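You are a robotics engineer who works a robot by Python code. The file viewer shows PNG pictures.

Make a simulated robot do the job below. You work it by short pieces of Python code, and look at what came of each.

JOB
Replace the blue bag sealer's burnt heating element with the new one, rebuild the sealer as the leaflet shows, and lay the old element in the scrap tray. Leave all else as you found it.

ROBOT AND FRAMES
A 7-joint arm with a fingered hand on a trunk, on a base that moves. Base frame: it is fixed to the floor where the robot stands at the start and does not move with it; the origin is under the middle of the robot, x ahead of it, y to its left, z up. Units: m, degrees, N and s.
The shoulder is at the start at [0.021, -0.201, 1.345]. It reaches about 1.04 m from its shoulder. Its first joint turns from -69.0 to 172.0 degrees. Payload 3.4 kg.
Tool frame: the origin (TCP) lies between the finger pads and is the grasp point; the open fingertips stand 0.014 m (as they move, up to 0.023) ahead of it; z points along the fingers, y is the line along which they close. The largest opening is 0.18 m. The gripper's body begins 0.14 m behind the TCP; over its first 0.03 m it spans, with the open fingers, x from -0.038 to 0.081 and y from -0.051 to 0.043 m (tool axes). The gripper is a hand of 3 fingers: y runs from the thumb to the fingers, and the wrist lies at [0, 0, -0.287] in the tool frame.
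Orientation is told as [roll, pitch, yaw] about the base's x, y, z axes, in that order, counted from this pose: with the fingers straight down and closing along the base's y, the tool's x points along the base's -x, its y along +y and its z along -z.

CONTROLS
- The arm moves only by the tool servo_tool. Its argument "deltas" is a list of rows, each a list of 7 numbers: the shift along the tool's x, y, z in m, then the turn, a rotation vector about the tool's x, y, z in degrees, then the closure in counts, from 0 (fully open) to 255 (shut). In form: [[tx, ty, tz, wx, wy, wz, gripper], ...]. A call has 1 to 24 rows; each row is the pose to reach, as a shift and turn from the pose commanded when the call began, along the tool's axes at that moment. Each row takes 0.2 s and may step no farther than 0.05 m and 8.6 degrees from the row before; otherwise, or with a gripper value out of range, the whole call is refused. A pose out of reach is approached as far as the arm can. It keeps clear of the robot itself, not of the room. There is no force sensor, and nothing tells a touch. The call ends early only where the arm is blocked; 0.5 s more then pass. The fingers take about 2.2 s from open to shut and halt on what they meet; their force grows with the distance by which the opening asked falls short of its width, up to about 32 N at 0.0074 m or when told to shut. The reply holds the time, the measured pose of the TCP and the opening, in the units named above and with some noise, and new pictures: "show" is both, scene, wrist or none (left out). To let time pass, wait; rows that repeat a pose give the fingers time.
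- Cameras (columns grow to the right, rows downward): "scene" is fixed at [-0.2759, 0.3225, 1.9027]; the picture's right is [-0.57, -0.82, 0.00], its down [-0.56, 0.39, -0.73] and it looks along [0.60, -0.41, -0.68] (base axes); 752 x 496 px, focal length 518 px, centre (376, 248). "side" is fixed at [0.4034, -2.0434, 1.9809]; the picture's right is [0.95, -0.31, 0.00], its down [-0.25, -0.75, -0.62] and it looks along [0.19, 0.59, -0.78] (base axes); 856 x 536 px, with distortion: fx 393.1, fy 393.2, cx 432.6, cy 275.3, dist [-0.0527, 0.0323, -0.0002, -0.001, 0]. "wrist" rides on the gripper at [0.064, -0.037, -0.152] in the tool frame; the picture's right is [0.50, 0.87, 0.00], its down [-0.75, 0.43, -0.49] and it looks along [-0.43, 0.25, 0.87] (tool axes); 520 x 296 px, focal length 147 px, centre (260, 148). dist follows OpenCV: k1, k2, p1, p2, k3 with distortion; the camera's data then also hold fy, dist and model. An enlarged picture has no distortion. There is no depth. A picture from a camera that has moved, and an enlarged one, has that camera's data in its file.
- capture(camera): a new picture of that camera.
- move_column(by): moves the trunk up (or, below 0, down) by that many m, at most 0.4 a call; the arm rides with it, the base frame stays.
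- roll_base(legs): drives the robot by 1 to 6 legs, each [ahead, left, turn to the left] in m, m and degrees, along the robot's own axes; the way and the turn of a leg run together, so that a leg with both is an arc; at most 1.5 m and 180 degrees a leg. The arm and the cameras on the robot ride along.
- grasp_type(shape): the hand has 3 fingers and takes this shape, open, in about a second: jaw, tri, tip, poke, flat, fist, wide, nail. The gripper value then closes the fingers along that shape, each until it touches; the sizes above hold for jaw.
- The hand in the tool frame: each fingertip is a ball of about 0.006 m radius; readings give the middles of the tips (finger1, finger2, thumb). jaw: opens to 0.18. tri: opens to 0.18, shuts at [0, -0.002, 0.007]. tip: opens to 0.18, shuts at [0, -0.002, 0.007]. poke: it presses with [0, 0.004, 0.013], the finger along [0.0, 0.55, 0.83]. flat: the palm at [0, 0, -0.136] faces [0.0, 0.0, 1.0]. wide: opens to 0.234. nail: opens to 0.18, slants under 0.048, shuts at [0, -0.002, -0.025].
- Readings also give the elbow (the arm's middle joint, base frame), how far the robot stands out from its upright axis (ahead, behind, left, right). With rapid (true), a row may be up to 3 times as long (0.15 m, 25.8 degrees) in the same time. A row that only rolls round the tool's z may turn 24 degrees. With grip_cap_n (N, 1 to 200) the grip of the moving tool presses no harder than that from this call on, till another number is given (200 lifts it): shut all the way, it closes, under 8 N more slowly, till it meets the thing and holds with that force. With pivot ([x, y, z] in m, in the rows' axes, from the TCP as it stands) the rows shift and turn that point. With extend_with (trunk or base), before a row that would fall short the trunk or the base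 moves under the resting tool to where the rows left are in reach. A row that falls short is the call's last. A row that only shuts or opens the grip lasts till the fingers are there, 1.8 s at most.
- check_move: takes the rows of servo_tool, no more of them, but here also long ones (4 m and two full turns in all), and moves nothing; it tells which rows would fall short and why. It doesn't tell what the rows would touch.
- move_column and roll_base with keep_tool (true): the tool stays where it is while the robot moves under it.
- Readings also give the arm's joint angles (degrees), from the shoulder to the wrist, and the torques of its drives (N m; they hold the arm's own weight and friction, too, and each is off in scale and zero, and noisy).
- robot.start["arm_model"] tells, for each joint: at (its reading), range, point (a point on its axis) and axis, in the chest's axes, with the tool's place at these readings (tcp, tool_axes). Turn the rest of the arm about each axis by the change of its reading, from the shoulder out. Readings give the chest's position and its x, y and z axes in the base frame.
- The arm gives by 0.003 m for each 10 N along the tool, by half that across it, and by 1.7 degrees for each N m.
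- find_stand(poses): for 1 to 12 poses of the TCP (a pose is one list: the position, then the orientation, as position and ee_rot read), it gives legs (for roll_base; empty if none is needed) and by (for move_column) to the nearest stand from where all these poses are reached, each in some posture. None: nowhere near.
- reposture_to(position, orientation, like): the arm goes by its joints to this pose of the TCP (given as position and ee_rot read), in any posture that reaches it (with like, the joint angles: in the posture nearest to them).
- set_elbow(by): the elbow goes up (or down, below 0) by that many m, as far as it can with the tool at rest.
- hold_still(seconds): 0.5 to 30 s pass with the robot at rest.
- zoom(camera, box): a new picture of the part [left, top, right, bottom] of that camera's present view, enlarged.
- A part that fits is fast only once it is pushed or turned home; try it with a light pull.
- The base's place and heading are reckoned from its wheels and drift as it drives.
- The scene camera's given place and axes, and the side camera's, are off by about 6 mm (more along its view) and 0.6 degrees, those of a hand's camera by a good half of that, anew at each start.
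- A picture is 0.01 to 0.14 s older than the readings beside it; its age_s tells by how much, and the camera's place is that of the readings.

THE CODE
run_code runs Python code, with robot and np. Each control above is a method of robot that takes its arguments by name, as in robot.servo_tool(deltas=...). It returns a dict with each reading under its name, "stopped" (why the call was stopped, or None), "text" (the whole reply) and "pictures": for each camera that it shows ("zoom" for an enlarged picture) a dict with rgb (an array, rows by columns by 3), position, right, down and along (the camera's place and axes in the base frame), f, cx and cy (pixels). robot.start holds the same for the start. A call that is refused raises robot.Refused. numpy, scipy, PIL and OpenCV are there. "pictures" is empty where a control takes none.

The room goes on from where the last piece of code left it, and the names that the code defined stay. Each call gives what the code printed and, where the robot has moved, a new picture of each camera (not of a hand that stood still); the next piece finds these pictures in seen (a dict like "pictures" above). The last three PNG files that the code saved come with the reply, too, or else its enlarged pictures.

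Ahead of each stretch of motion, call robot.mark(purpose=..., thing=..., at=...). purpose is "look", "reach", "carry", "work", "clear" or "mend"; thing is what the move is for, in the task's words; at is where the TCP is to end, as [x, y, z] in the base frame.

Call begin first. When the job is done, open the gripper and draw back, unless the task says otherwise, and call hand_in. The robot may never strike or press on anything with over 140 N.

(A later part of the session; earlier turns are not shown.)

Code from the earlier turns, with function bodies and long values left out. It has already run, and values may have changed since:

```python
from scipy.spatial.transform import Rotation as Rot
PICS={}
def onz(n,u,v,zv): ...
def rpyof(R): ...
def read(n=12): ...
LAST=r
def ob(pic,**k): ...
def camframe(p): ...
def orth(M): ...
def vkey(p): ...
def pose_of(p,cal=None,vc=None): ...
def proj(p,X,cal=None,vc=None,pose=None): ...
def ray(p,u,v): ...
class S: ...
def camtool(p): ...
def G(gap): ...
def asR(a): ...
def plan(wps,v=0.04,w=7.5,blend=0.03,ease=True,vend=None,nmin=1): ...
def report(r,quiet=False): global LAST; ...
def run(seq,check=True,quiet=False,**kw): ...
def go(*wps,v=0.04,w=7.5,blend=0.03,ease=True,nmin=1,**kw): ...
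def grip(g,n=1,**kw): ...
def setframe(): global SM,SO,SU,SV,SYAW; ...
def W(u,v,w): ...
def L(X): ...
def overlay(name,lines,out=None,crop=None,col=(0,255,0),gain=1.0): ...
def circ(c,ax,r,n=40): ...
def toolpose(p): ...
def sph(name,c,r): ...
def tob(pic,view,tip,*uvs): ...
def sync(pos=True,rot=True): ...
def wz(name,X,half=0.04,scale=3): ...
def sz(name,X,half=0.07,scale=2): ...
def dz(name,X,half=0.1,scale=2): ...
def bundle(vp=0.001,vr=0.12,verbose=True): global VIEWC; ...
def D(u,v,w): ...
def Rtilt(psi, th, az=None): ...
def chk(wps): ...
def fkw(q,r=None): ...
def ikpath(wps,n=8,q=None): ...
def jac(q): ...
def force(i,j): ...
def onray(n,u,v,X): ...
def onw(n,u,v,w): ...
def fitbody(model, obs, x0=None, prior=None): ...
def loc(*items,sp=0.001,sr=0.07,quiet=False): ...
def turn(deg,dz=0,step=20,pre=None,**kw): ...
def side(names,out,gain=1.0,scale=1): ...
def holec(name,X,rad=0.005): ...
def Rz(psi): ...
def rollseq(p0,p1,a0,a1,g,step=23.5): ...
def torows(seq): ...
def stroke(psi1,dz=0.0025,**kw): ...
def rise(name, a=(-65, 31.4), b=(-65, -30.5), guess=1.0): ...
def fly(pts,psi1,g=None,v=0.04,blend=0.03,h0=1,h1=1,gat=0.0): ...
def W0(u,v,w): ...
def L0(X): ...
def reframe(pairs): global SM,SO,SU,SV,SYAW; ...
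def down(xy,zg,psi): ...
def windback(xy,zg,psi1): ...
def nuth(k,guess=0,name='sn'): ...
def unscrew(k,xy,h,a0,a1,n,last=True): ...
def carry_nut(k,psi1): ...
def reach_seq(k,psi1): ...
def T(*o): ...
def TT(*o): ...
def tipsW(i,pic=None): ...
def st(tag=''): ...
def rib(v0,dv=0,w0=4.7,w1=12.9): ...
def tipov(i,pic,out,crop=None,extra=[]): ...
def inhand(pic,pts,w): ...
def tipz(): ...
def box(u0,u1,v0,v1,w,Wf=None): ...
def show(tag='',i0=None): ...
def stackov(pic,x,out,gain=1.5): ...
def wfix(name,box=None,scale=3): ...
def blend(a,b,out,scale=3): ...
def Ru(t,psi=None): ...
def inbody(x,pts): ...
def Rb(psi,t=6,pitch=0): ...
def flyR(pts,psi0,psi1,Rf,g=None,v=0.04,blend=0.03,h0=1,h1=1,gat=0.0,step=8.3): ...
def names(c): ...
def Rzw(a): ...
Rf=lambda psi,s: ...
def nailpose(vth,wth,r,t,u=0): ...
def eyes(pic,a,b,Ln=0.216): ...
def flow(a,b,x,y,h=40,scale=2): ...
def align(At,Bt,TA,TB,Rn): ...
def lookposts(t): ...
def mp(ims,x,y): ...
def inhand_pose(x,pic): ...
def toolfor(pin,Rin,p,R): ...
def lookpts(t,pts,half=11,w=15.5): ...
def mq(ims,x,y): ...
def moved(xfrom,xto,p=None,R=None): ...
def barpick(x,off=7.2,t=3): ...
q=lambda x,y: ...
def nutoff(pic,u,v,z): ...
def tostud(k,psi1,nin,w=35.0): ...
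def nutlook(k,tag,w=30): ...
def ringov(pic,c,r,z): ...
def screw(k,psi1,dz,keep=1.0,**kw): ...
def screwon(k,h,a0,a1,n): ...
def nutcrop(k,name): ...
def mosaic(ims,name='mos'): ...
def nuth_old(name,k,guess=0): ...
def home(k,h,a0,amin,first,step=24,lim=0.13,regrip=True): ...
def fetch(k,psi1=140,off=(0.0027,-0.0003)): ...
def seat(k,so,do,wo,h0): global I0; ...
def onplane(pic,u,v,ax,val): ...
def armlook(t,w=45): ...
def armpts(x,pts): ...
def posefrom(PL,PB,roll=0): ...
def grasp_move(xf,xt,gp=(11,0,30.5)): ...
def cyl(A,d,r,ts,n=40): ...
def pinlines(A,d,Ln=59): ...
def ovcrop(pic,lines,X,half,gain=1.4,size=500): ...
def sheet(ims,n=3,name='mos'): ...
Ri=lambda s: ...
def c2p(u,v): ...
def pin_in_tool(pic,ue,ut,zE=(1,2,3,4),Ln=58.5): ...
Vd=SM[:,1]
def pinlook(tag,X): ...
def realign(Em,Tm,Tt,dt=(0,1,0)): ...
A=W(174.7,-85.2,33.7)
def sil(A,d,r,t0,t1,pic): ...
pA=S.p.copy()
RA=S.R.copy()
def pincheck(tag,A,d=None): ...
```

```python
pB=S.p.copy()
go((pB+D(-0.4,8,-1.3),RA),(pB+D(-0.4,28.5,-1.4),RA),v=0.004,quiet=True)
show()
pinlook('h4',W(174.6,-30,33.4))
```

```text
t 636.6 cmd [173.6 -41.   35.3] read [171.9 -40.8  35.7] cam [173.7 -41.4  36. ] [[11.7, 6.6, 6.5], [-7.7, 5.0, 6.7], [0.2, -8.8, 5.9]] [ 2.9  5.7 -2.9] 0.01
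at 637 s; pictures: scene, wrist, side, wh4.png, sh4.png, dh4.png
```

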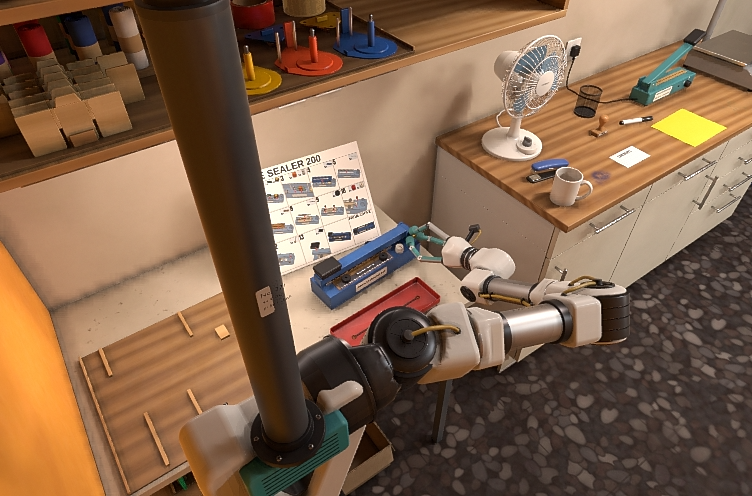

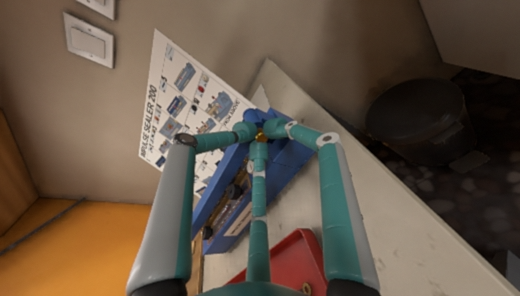

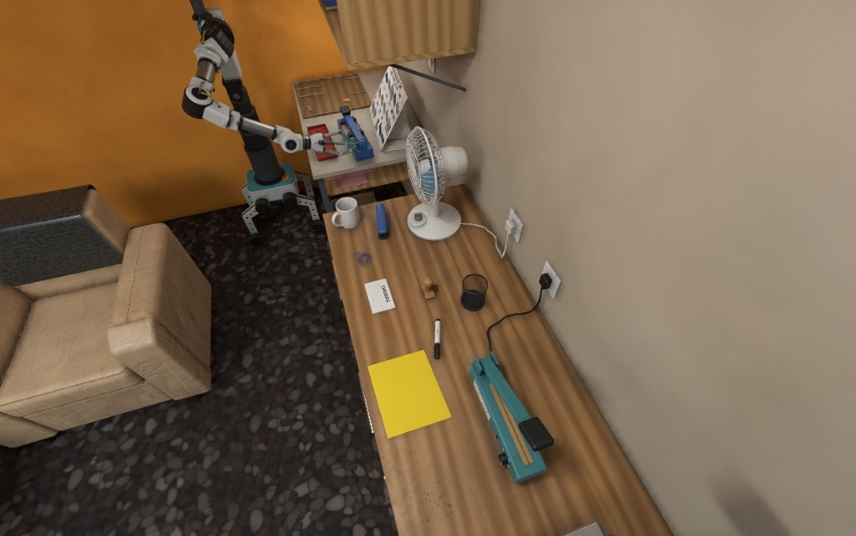

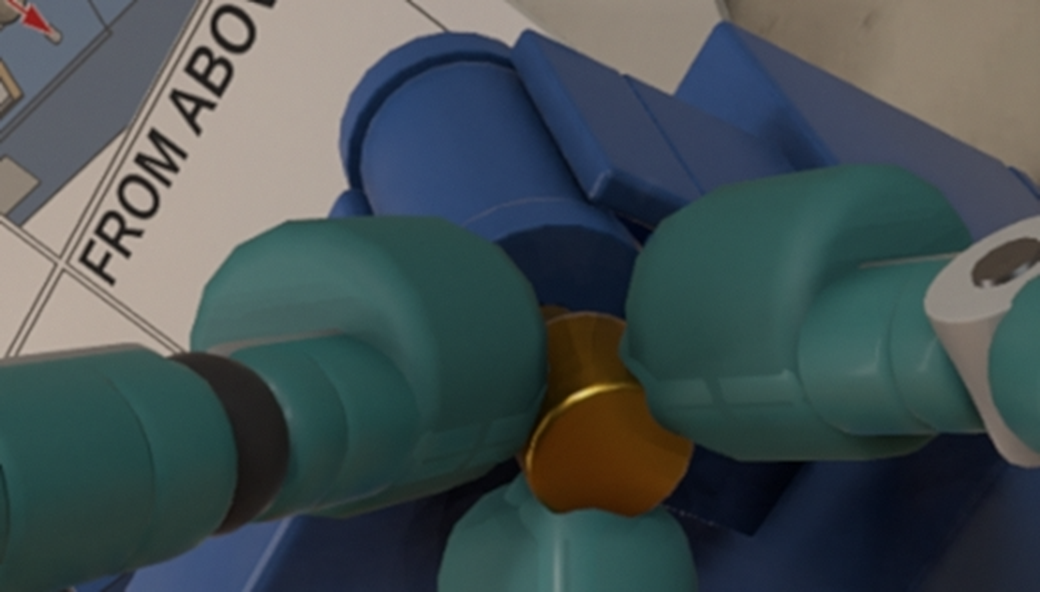

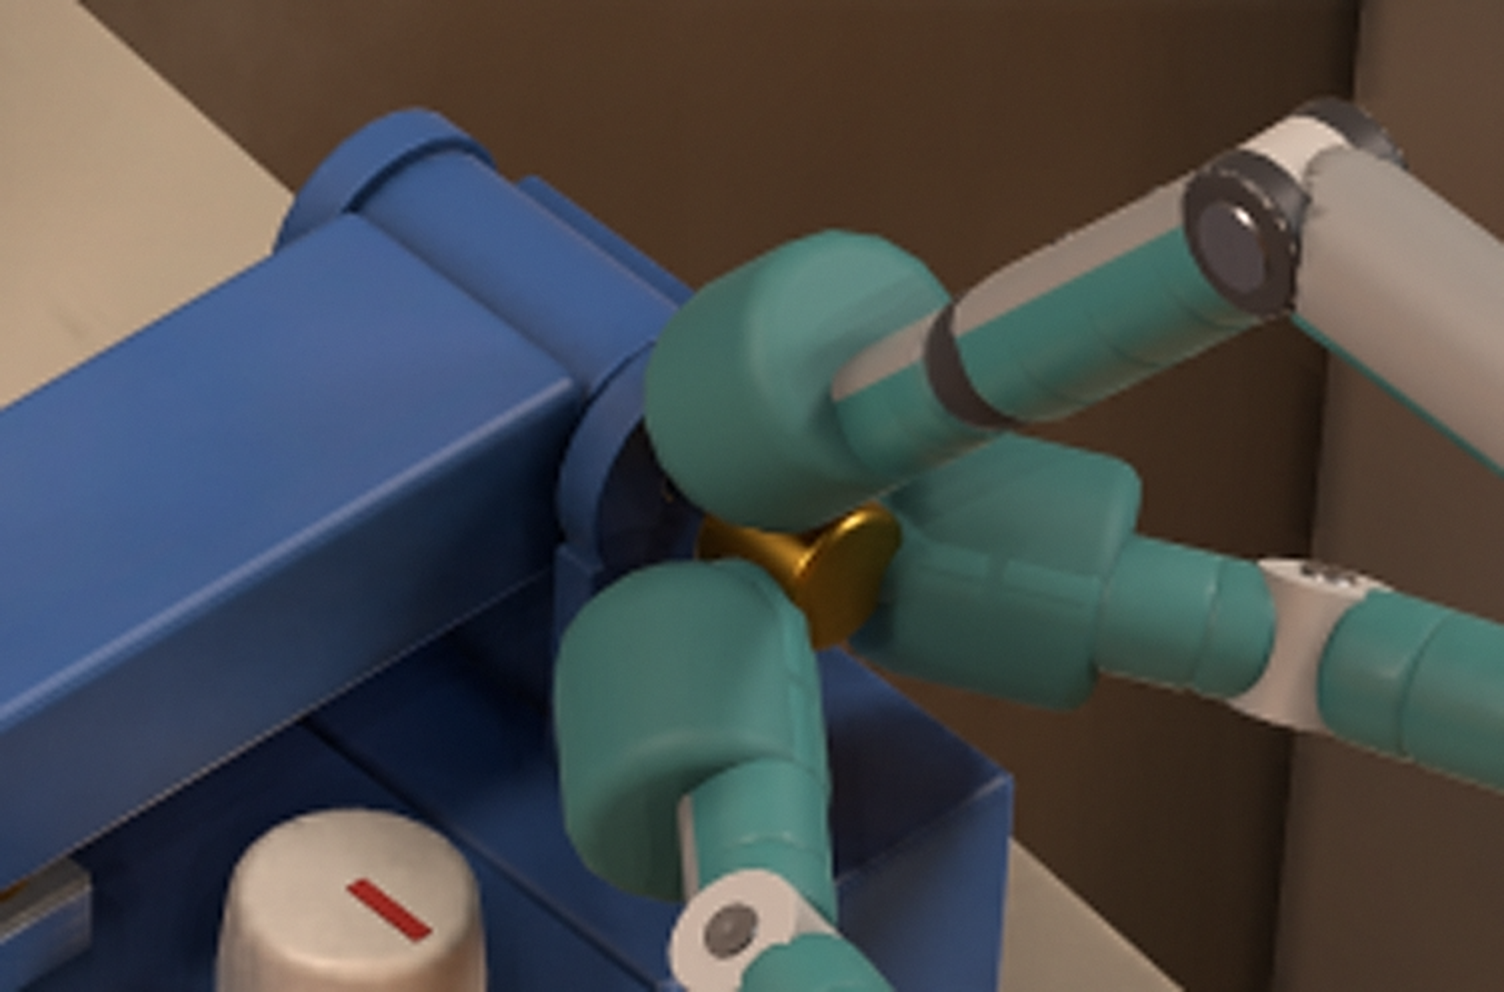

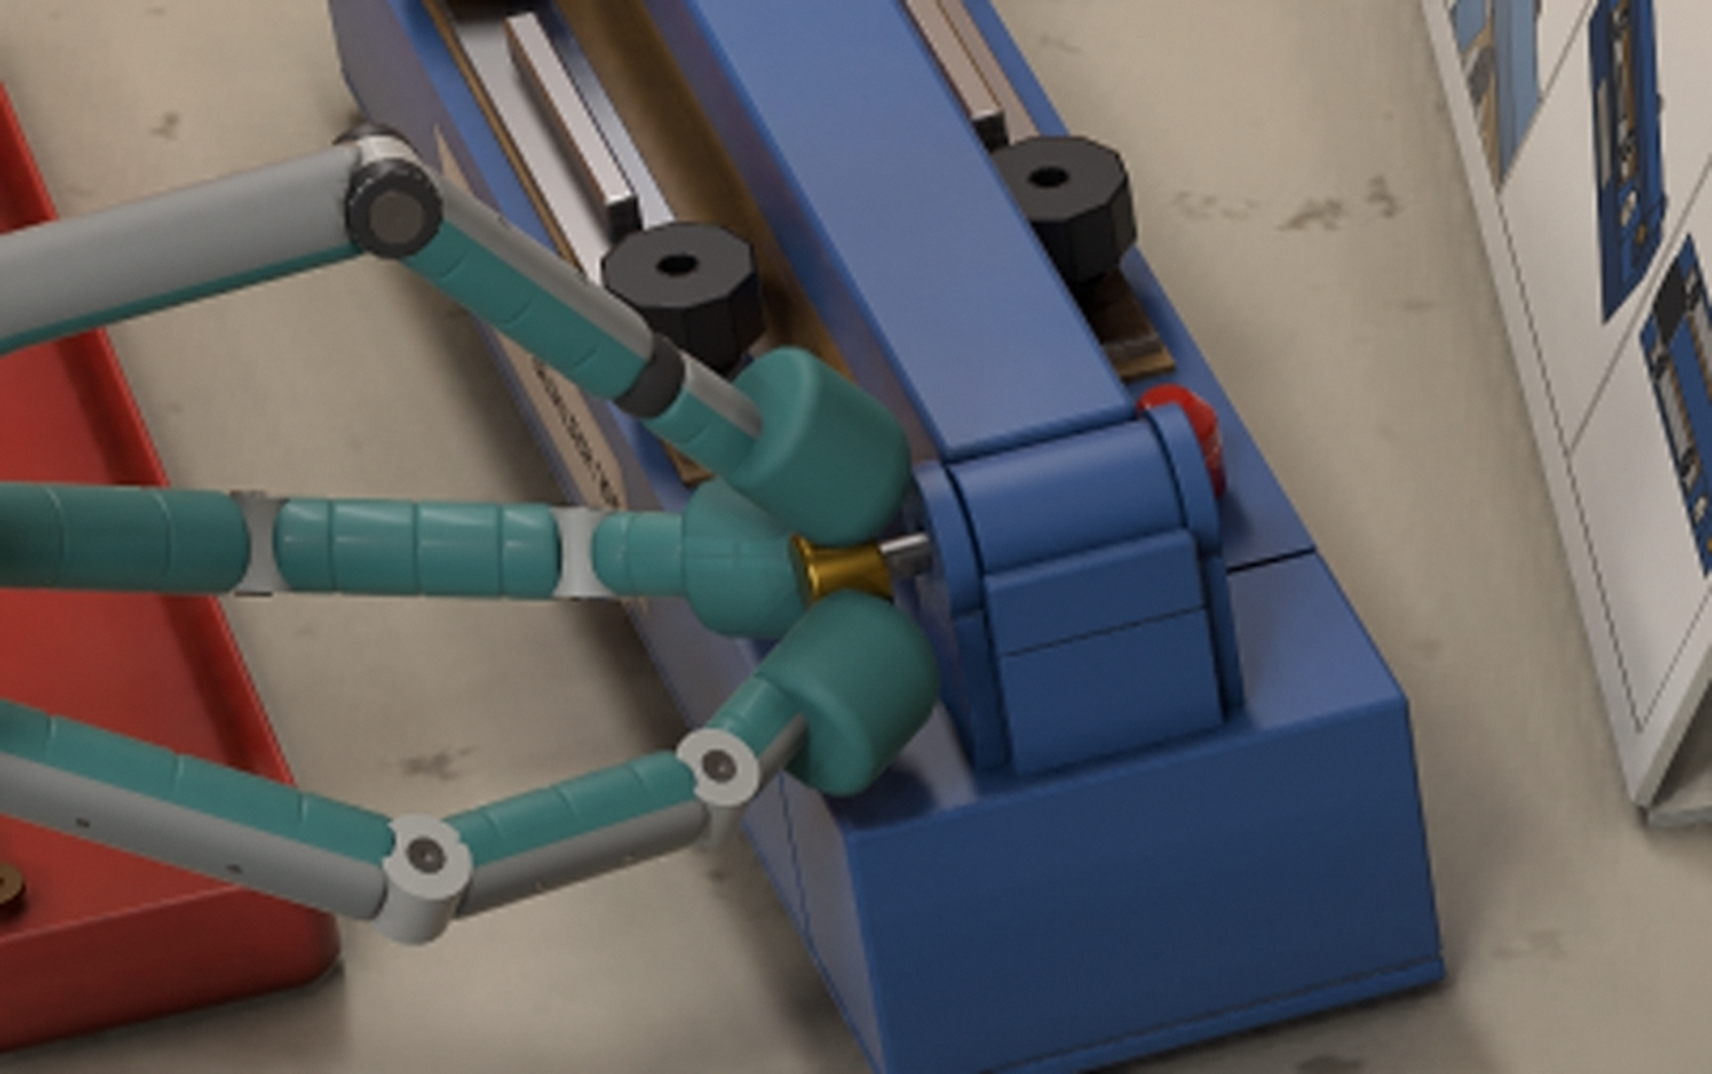

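```python
print('end',T(('sh4',850,579),('dh4',801,574)))
print('corner now',T(('sh4',1011,777),('dh4',852,838)),'before',T(('sh2',899,680),('dh2',945,807)))
pincheck('h4',W(174.5,-41.0,33.4))
for k in range(3): print(L(S.p+S.R@np.array(LAST['fingertips'][k])).round(1))
print(LAST['joint angles'])
```

```text
end (array([174.9, -41.5,  33.6]), 0.3)
corner now (array([194.5, -44.6,  -0.2]), 0.2) before (array([194.6, -44.5,  -0.1]), 0.2)
[185.4 -36.6  27.1]
[165.9 -36.   28.5]
[173.8 -32.8  42. ]
[112.4, 110.1, -146.3, 103.1, 59.7, 16.8, -169.5]
at 637 s; pictures: tmp.png, o.png
```

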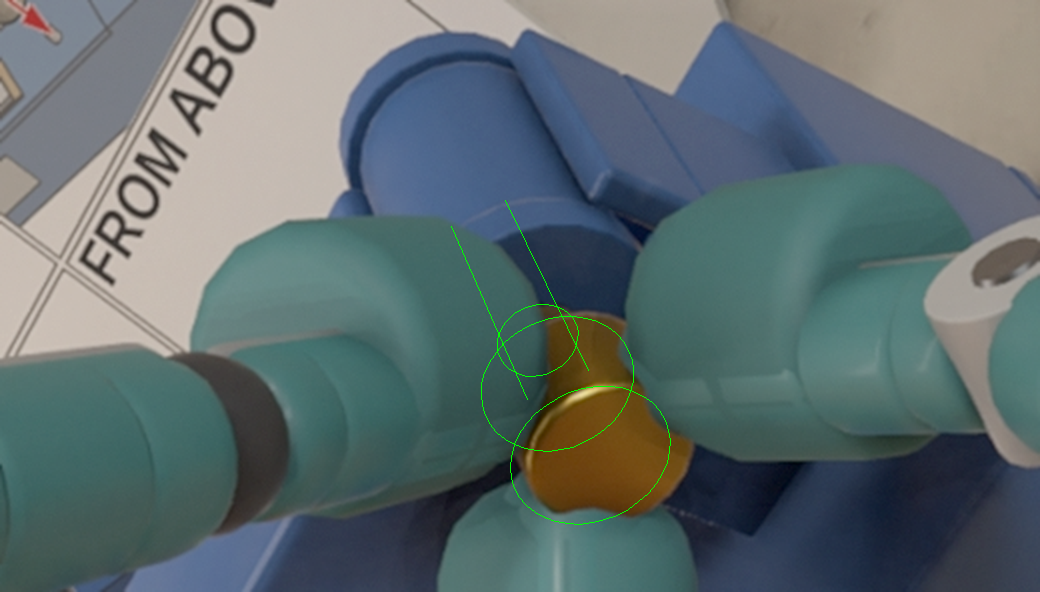

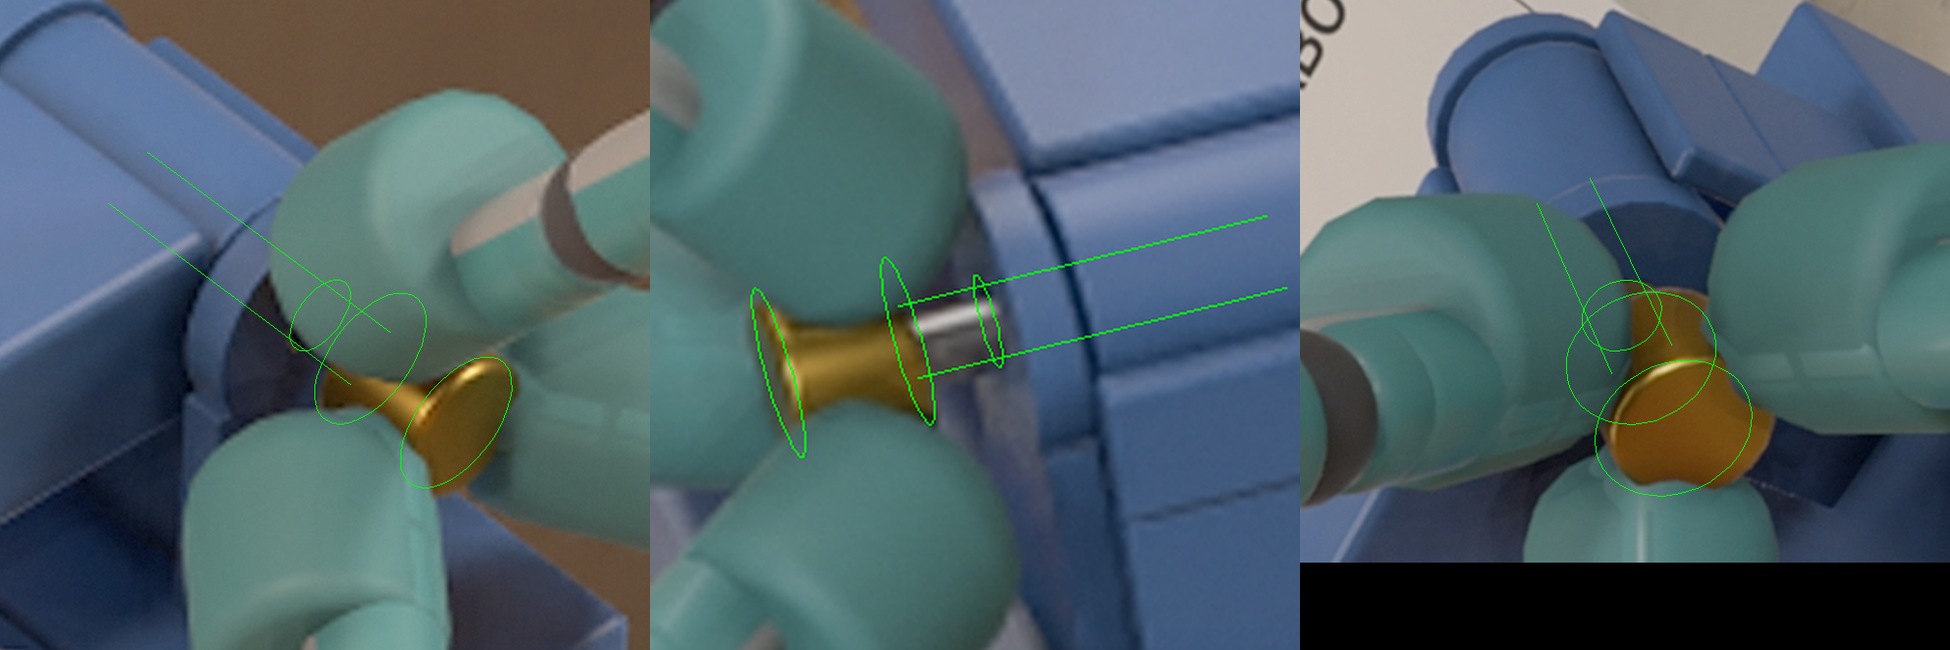

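```python
print(LAST["joints allow a turn about the tool's z of"], [ (j['range']) for j in robot.start['arm_model']['joints']] if 'joints' in robot.start['arm_model'] else robot.start['arm_model'].keys())
for th in (78,82,86):
    Rr=Rtilt(SYAW+90,th);pr=W(174.0,-41.5+3.8,33.0)-Rr[:,2]*0.0067
    print(th,L(pr).round(1));ikpath([(pr,Rr),(pr+D(0,9,0),Rr),(pr+D(0,-60,10),Rr)])
    print(robot.check_move(deltas=torows([(pr,Rr,230),(pr+D(0,9,0),Rr,230),(pr+D(0,-60,10),Rr,230)]))['text'])
```

```text
[350.0, 0.0] dict_keys(['at', 'range', 'point', 'axis', 'slides', 'tcp', 'tool_axes'])
78 [174.  -44.3  34.4]
[ 0.552 -0.386  0.92 ] [ 105.  104. -147.   99.   67.   30. -172.] 6.5 elbow [ 0.01 -0.33  1.22]
[ 0.561 -0.385  0.92 ] [ 104.  103. -147.   98.   68.   31. -172.] 8.2 elbow [ 0.02 -0.33  1.22]
[ 0.492 -0.392  0.93 ] [ 100.  113. -142.  103.   58.   31. -168.] 0.0 elbow [-0.05 -0.31  1.22]
would fall short: row 2 (row 2: joint 3, 7 at its end (1 is at the shoulder); short by 0.007 m and 1.0 degrees; another posture of the arm reaches the last pose; with extend_with the robot looks for a place from which the rows are in reach)
fingertips at the last pose, as now bent (base frame): [[0.5, -0.401, 0.923], [0.498, -0.382, 0.924], [0.5, -0.39, 0.937]]
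82 [174.  -44.3  33.9]
[ 0.552 -0.386  0.92 ] [  98.  100. -147.   96.   71.   41. -172.] 14.0 elbow [ 0.03 -0.34  1.23]
[ 0.561 -0.386  0.92 ] [  98.   98. -147.   95.   72.   42. -172.] 15.1 elbow [ 0.04 -0.34  1.24]
[ 0.492 -0.392  0.93 ] [ 101.  111. -147.  101.   62.   38. -172.] 0.0 elbow [-0.04 -0.32  1.22]
would fall short: row 1, 2, 3 (row 1: joint 3, 7 at its end (1 is at the shoulder); short by 0.003 m and 5.0 degrees; another posture of the arm reaches the last pose; with extend_with the robot looks for a place from which the rows are in reach)
fingertips at the last pose, as now bent (base frame): [[0.5, -0.401, 0.923], [0.498, -0.382, 0.924], [0.5, -0.39, 0.937]]
86 [174.  -44.4  33.5]
[ 0.552 -0.386  0.919] [  91.   94. -147.   92.   76.   53. -172.] 20.1 elbow [ 0.07 -0.34  1.24]
[ 0.561 -0.386  0.919] [  91.   92. -147.   91.   77.   53. -172.] 20.5 elbow [ 0.08 -0.34  1.24]
[ 0.492 -0.392  0.929] [  96.  107. -147.   98.   65.   47. -172.] 10.0 elbow [-0.02 -0.33  1.23]
would fall short: row 1, 2, 3 (row 1: joint 3, 7 at its end (1 is at the shoulder); short by 0.003 m and 9.0 degrees; another posture of the arm reaches the last pose; with extend_with the robot looks for a place from which the rows are in reach)
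fingertips at the last pose, as now bent (base frame): [[0.5, -0.401, 0.923], [0.499, -0.382, 0.924], [0.499, -0.39, 0.937]]
at 637 s; pictures: scene, wrist, side
```

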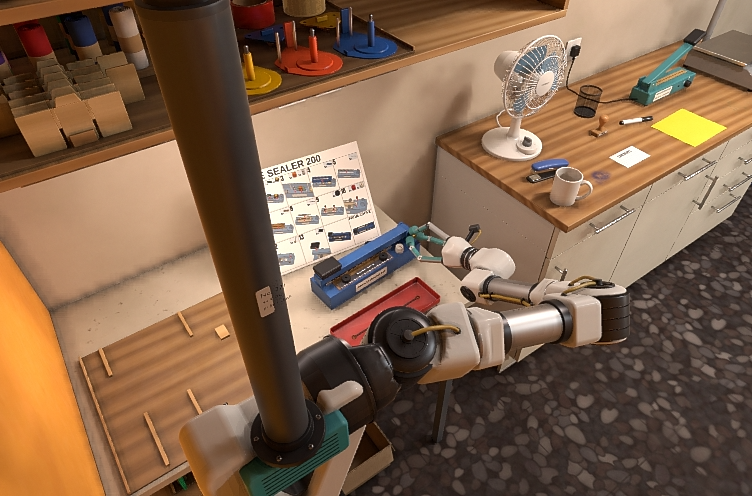

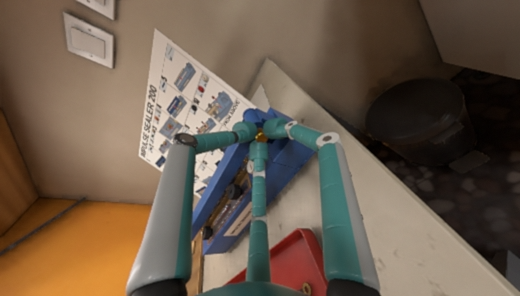

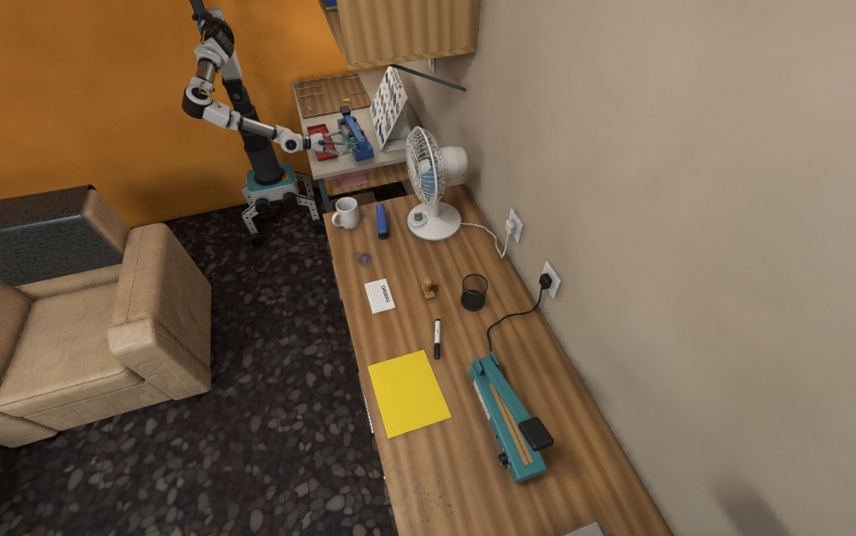

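```python
print(robot.start['arm_model']['range'])
for th,ro in ((78,15),(82,20),(82,30),(84,30)):
    Rr=Rtilt(SYAW+90,th)@Rot.from_euler('z',ro,degrees=True).as_matrix();pr=W(174.0,-41.5+3.8,33.0)-Rr[:,2]*0.0067
    print(th,ro,L(pr).round(1));ikpath([(pr,Rr),(pr+D(0,10,0),Rr),(pr+D(0,-60,10),Rr)])
    print(robot.check_move(deltas=torows([(pr,Rr,230),(pr+D(0,10,0),Rr,230),(pr+D(0,-60,10),Rr,230)]))['text'].split('\n')[0])
```

```text
[[-66.0, 170.0], [-23.0, 147.0], [-147.0, 147.0], [2.0, 144.0], [-164.0, 164.0], [-115.0, 115.0], [-172.0, 172.0]]
78 15 [174.  -44.3  34.4]
[ 0.552 -0.386  0.92 ] [ 104.  104. -147.  100.   72.   31. -161.] 0.0 elbow [ 0.01 -0.33  1.22]
[ 0.562 -0.385  0.92 ] [ 104.  102. -147.   99.   74.   31. -163.] 0.0 elbow [ 0.02 -0.33  1.23]
[ 0.492 -0.392  0.93 ] [  95.  111. -140.  103.   62.   33. -156.] 0.0 elbow [-0.04 -0.32  1.23]
every row is in reach
82 20 [174.  -44.3  33.9]
[ 0.552 -0.386  0.92 ] [  98.   99. -147.   98.   78.   42. -159.] 0.0 elbow [ 0.04 -0.34  1.23]
[ 0.562 -0.385  0.92 ] [  97.   97. -147.   97.   79.   42. -160.] 0.0 elbow [ 0.05 -0.34  1.24]
[ 0.492 -0.392  0.93 ] [  92.  108. -142.  102.   68.   42. -155.] 0.0 elbow [-0.02 -0.33  1.24]
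every row is in reach
82 30 [174.  -44.3  33.9]
[ 0.552 -0.386  0.92 ] [  98.   99. -147.   98.   78.   42. -149.] 0.0 elbow [ 0.04 -0.34  1.23]
[ 0.562 -0.385  0.92 ] [  97.   97. -147.   97.   79.   42. -150.] 0.0 elbow [ 0.05 -0.34  1.24]
[ 0.492 -0.392  0.93 ] [  92.  108. -142.  102.   68.   42. -145.] 0.0 elbow [-0.02 -0.33  1.24]
every row is in reach
84 30 [174.  -44.4  33.7]
[ 0.552 -0.386  0.919] [  94.   96. -147.   97.   80.   47. -150.] 0.0 elbow [ 0.05 -0.34  1.24]
[ 0.562 -0.385  0.919] [  94.   95. -147.   96.   82.   48. -150.] 0.0 elbow [ 0.06 -0.34  1.24]
[ 0.492 -0.392  0.929] [  90.  106. -143.  101.   71.   47. -147.] 0.0 elbow [-0.01 -0.33  1.24]
every row is in reach
at 637 s; pictures: scene, wrist, side
```

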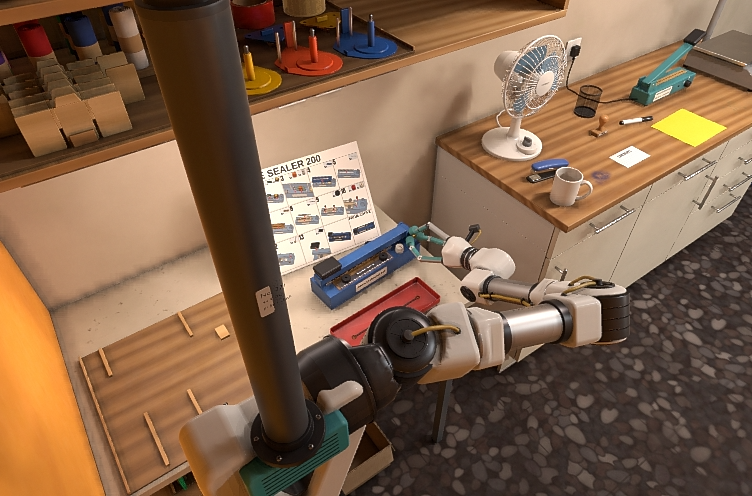

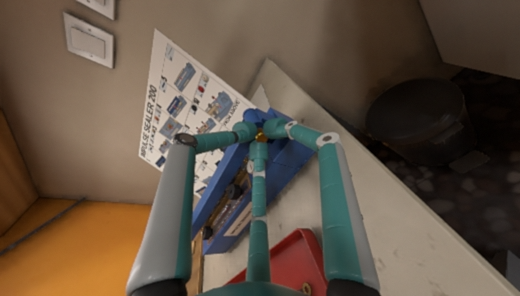

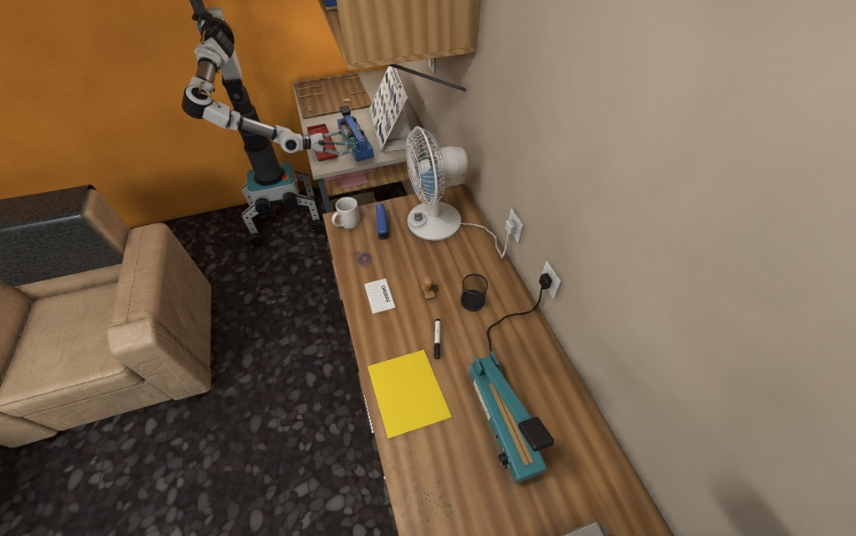

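```python
Rr=Rtilt(SYAW+90,82)@Rot.from_euler('z',25,degrees=True).as_matrix();pr=W(174.3,-37.6,32.4)-Rr[:,2]*0.0067
robot.mark(purpose='reach',thing='hinge pin',at=pr.round(3).tolist())
grip(255,1,grip_cap_n=3,quiet=True)
seq=[(S.p.copy(),S.R.copy(),G(0.016)),(S.p.copy(),S.R.copy(),G(0.021))]
g0=S.g;S.g=G(0.021)
seq+=plan([(pr,Rr,G(0.021))],v=0.004,w=5);S.g=g0
run(seq,quiet=True)
show();print(LAST['joint angles'],LAST['ee_rot'],rpyof(Rr))
pinlook('h5',W(174.6,-30,33.4))
```

```text
t 640.5 cmd [174.3 -44.2  33.3] read [172.2 -43.4  32.9] cam [174.6 -43.   33.4] [[14.4, 7.8, 7.3], [-14.2, 9.0, 7.5], [0.4, -16.9, 7.9]] [ 2.4 -3.9  2.1] 0.019
[98.5, 100.0, -146.9, 99.3, 77.0, 40.7, -155.5] [-81.1, -24.5, 92.3] [-81.1854 -24.7403  91.9172]
at 641 s; pictures: scene, wrist, side, wh5.png, sh5.png, dh5.png
```

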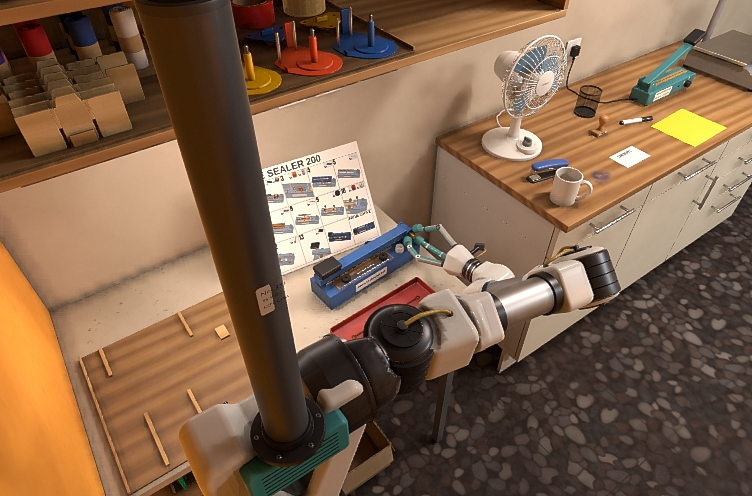

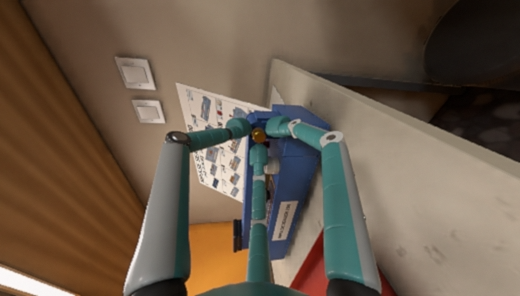

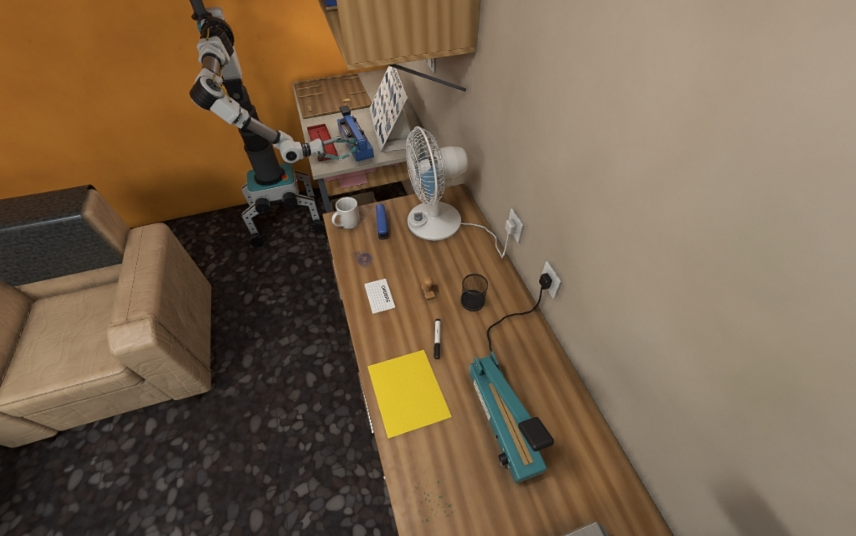

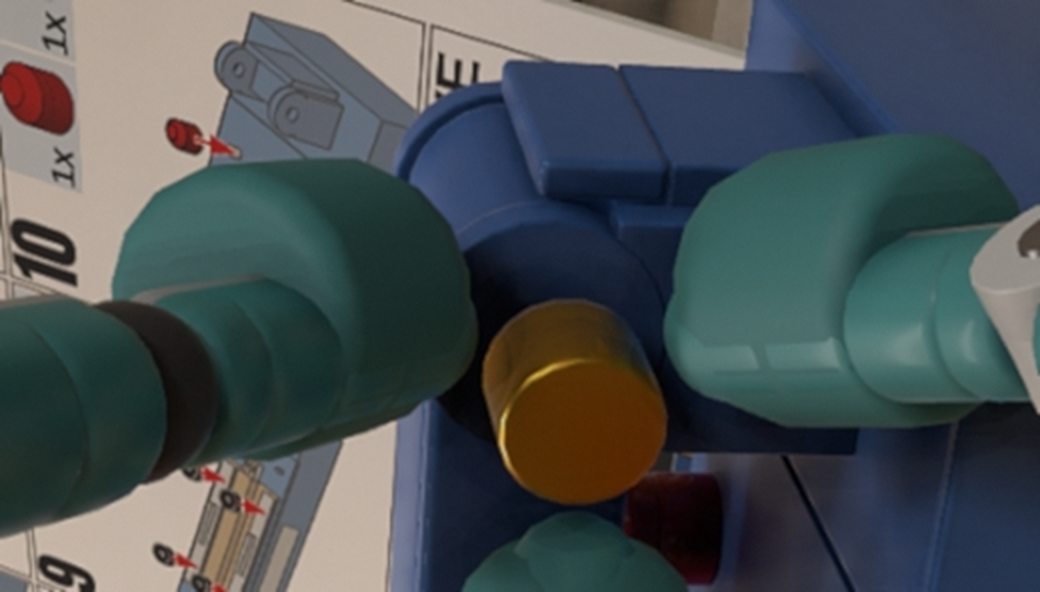

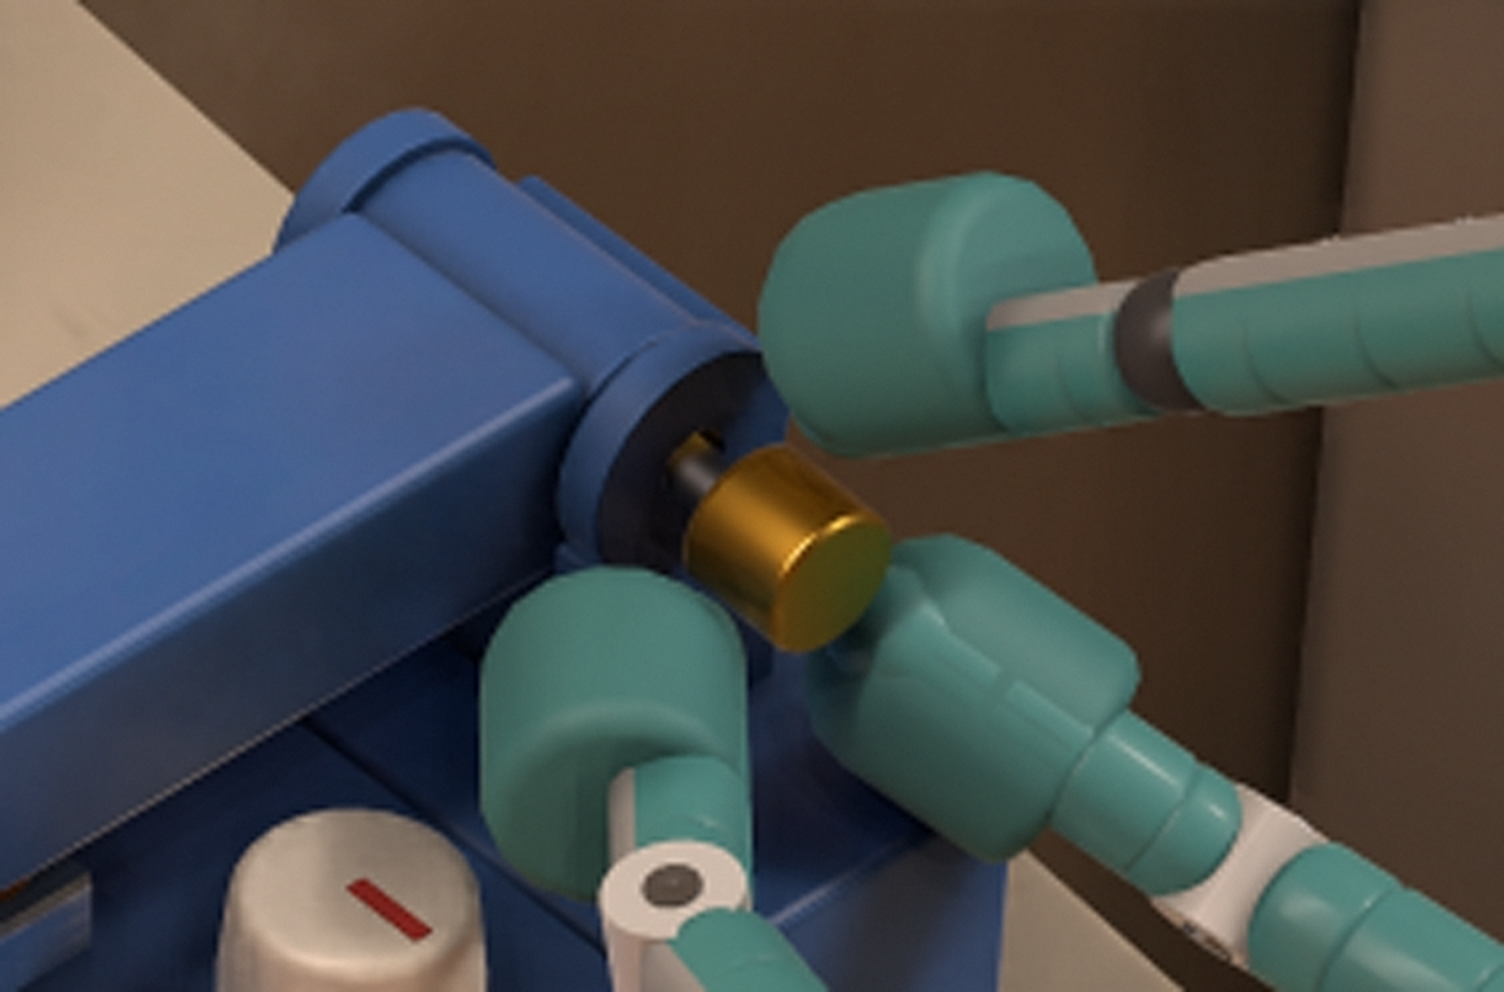

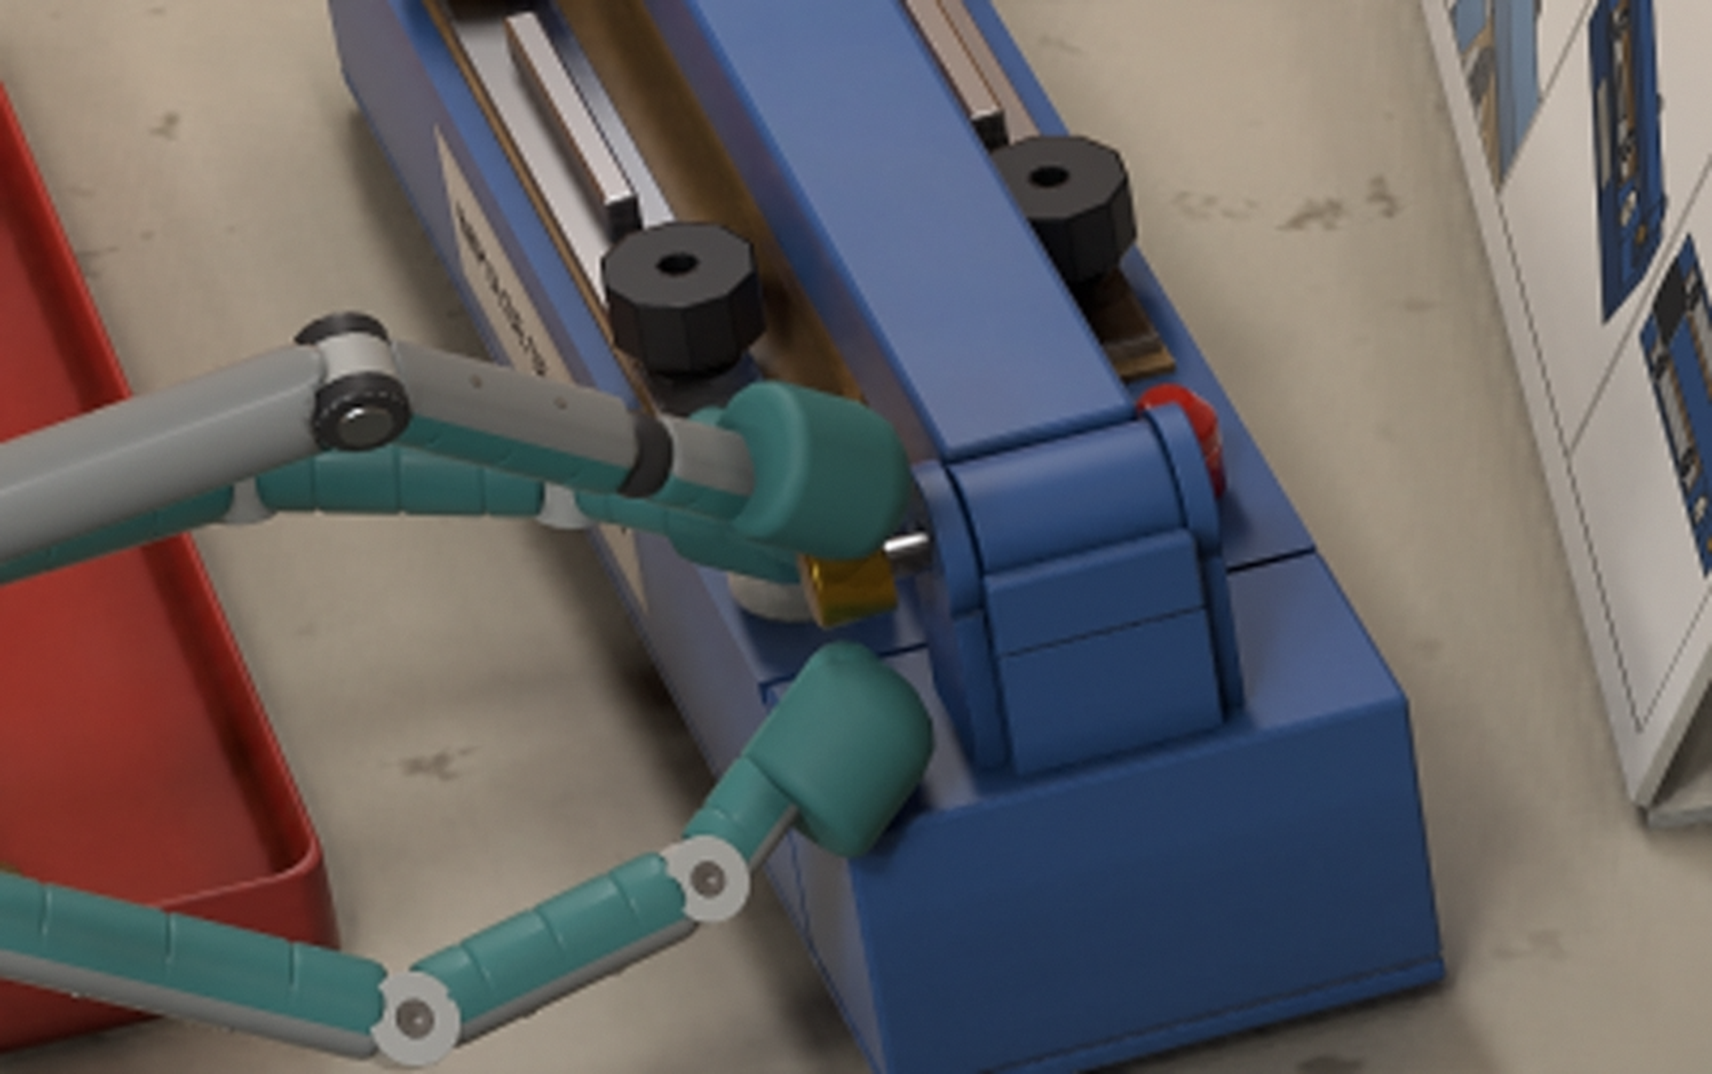

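```python
print('end',T(('sh5',835,586),('dh5',805,578)), L(onz('sh5',835,586,W(0,0,32.9)[2])).round(1))
tp,tR=toolpose(PICS['wh5'])
pin_in_tool('wh5',(582,433),(500,200),zE=(0,1,2,3))
for k in range(3):
    X=tp+tR@np.array(LAST['fingertips'][k]);print(k,L(X).round(1),proj('dh5',X).round(0),proj('dh5',X+Vd*0.0075).round(0),proj('sh5',X).round(0),proj('sh5',X+Vd*0.0075).round(0))
print(proj('dh5',W(0,1,0))-proj('dh5',W(0,0,0)), proj('dh5',W(174,-30,33)+Vd*0.001)-proj('dh5',W(174,-30,33)))
```

```text
end (array([174.1, -40.7,  32.4]), 0.1) [173.7 -41.2  32.9]
[2.  0.1 0. ] [-1.8 -7.9 57.8] [-0.066 -0.136  0.988] tilt y,x -7.9 -3.8
[1.6 0.3 1. ] [-2.1 -7.8 58.8] [-0.064 -0.138  0.988] tilt y,x -8.0 -3.7
[1.2 0.5 2. ] [-2.4 -7.7 59.8] [-0.062 -0.14   0.988] tilt y,x -8.1 -3.6
[0.8 0.8 3. ] [-2.8 -7.5 60.8] [-0.061 -0.142  0.988] tilt y,x -8.2 -3.5
0 [184.4 -37.5  19.3] [857. 683.] [904. 672.] [886. 625.] [829. 582.]
1 [157.9 -36.   30.1] [806. 529.] [853. 518.] [664. 657.] [606. 613.]
2 [182.  -33.   47.3] [853. 508.] [900. 497.] [848. 377.] [790. 335.]
[ 5.847  -1.3481] [ 6.2504 -1.5021]
at 641 s; pictures: none, as the robot has not moved
```

```python
pC=S.p+D(-0.6,-0.8,0.3)
robot.mark(purpose='work',thing='hinge pin',at=(pC+D(0,8.5,0)).round(3).tolist())
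run([(pC,Rr,G(0.018)),(pC,Rr,255),(pC,Rr,255)],check=False,quiet=True,grip_cap_n=12)
show('closed');I0=len(S.log)-1
pinlook('h6',W(174.6,-30,33.4))
go((pC+D(0,7.3,0),Rr),v=0.002,quiet=True)
show('pushed')
pinlook('h7',W(174.6,-30,33.4))
```

```text
closed t 641.9 cmd [173.7 -45.   33.6] read [172.5 -42.8  33.2] cam [174.1 -43.6  33.3] [[10.8, 6.6, 7.0], [-8.8, 6.0, 7.4], [0.1, -10.2, 6.2]] [ 2.2 -3.9  1.4] 0.0105
pushed t 643.6 cmd [173.7 -37.7  33.6] read [172.4 -36.7  34. ] cam [174.4 -36.9  33.1] [[10.8, 6.6, 7.0], [-8.9, 4.8, 7.7], [-0.1, -10.9, 6.3]] [-0.3 -6.3  2.7] 0.0111
at 644 s; pictures: scene, wrist, side, wh7.png, sh7.png, dh7.png
```

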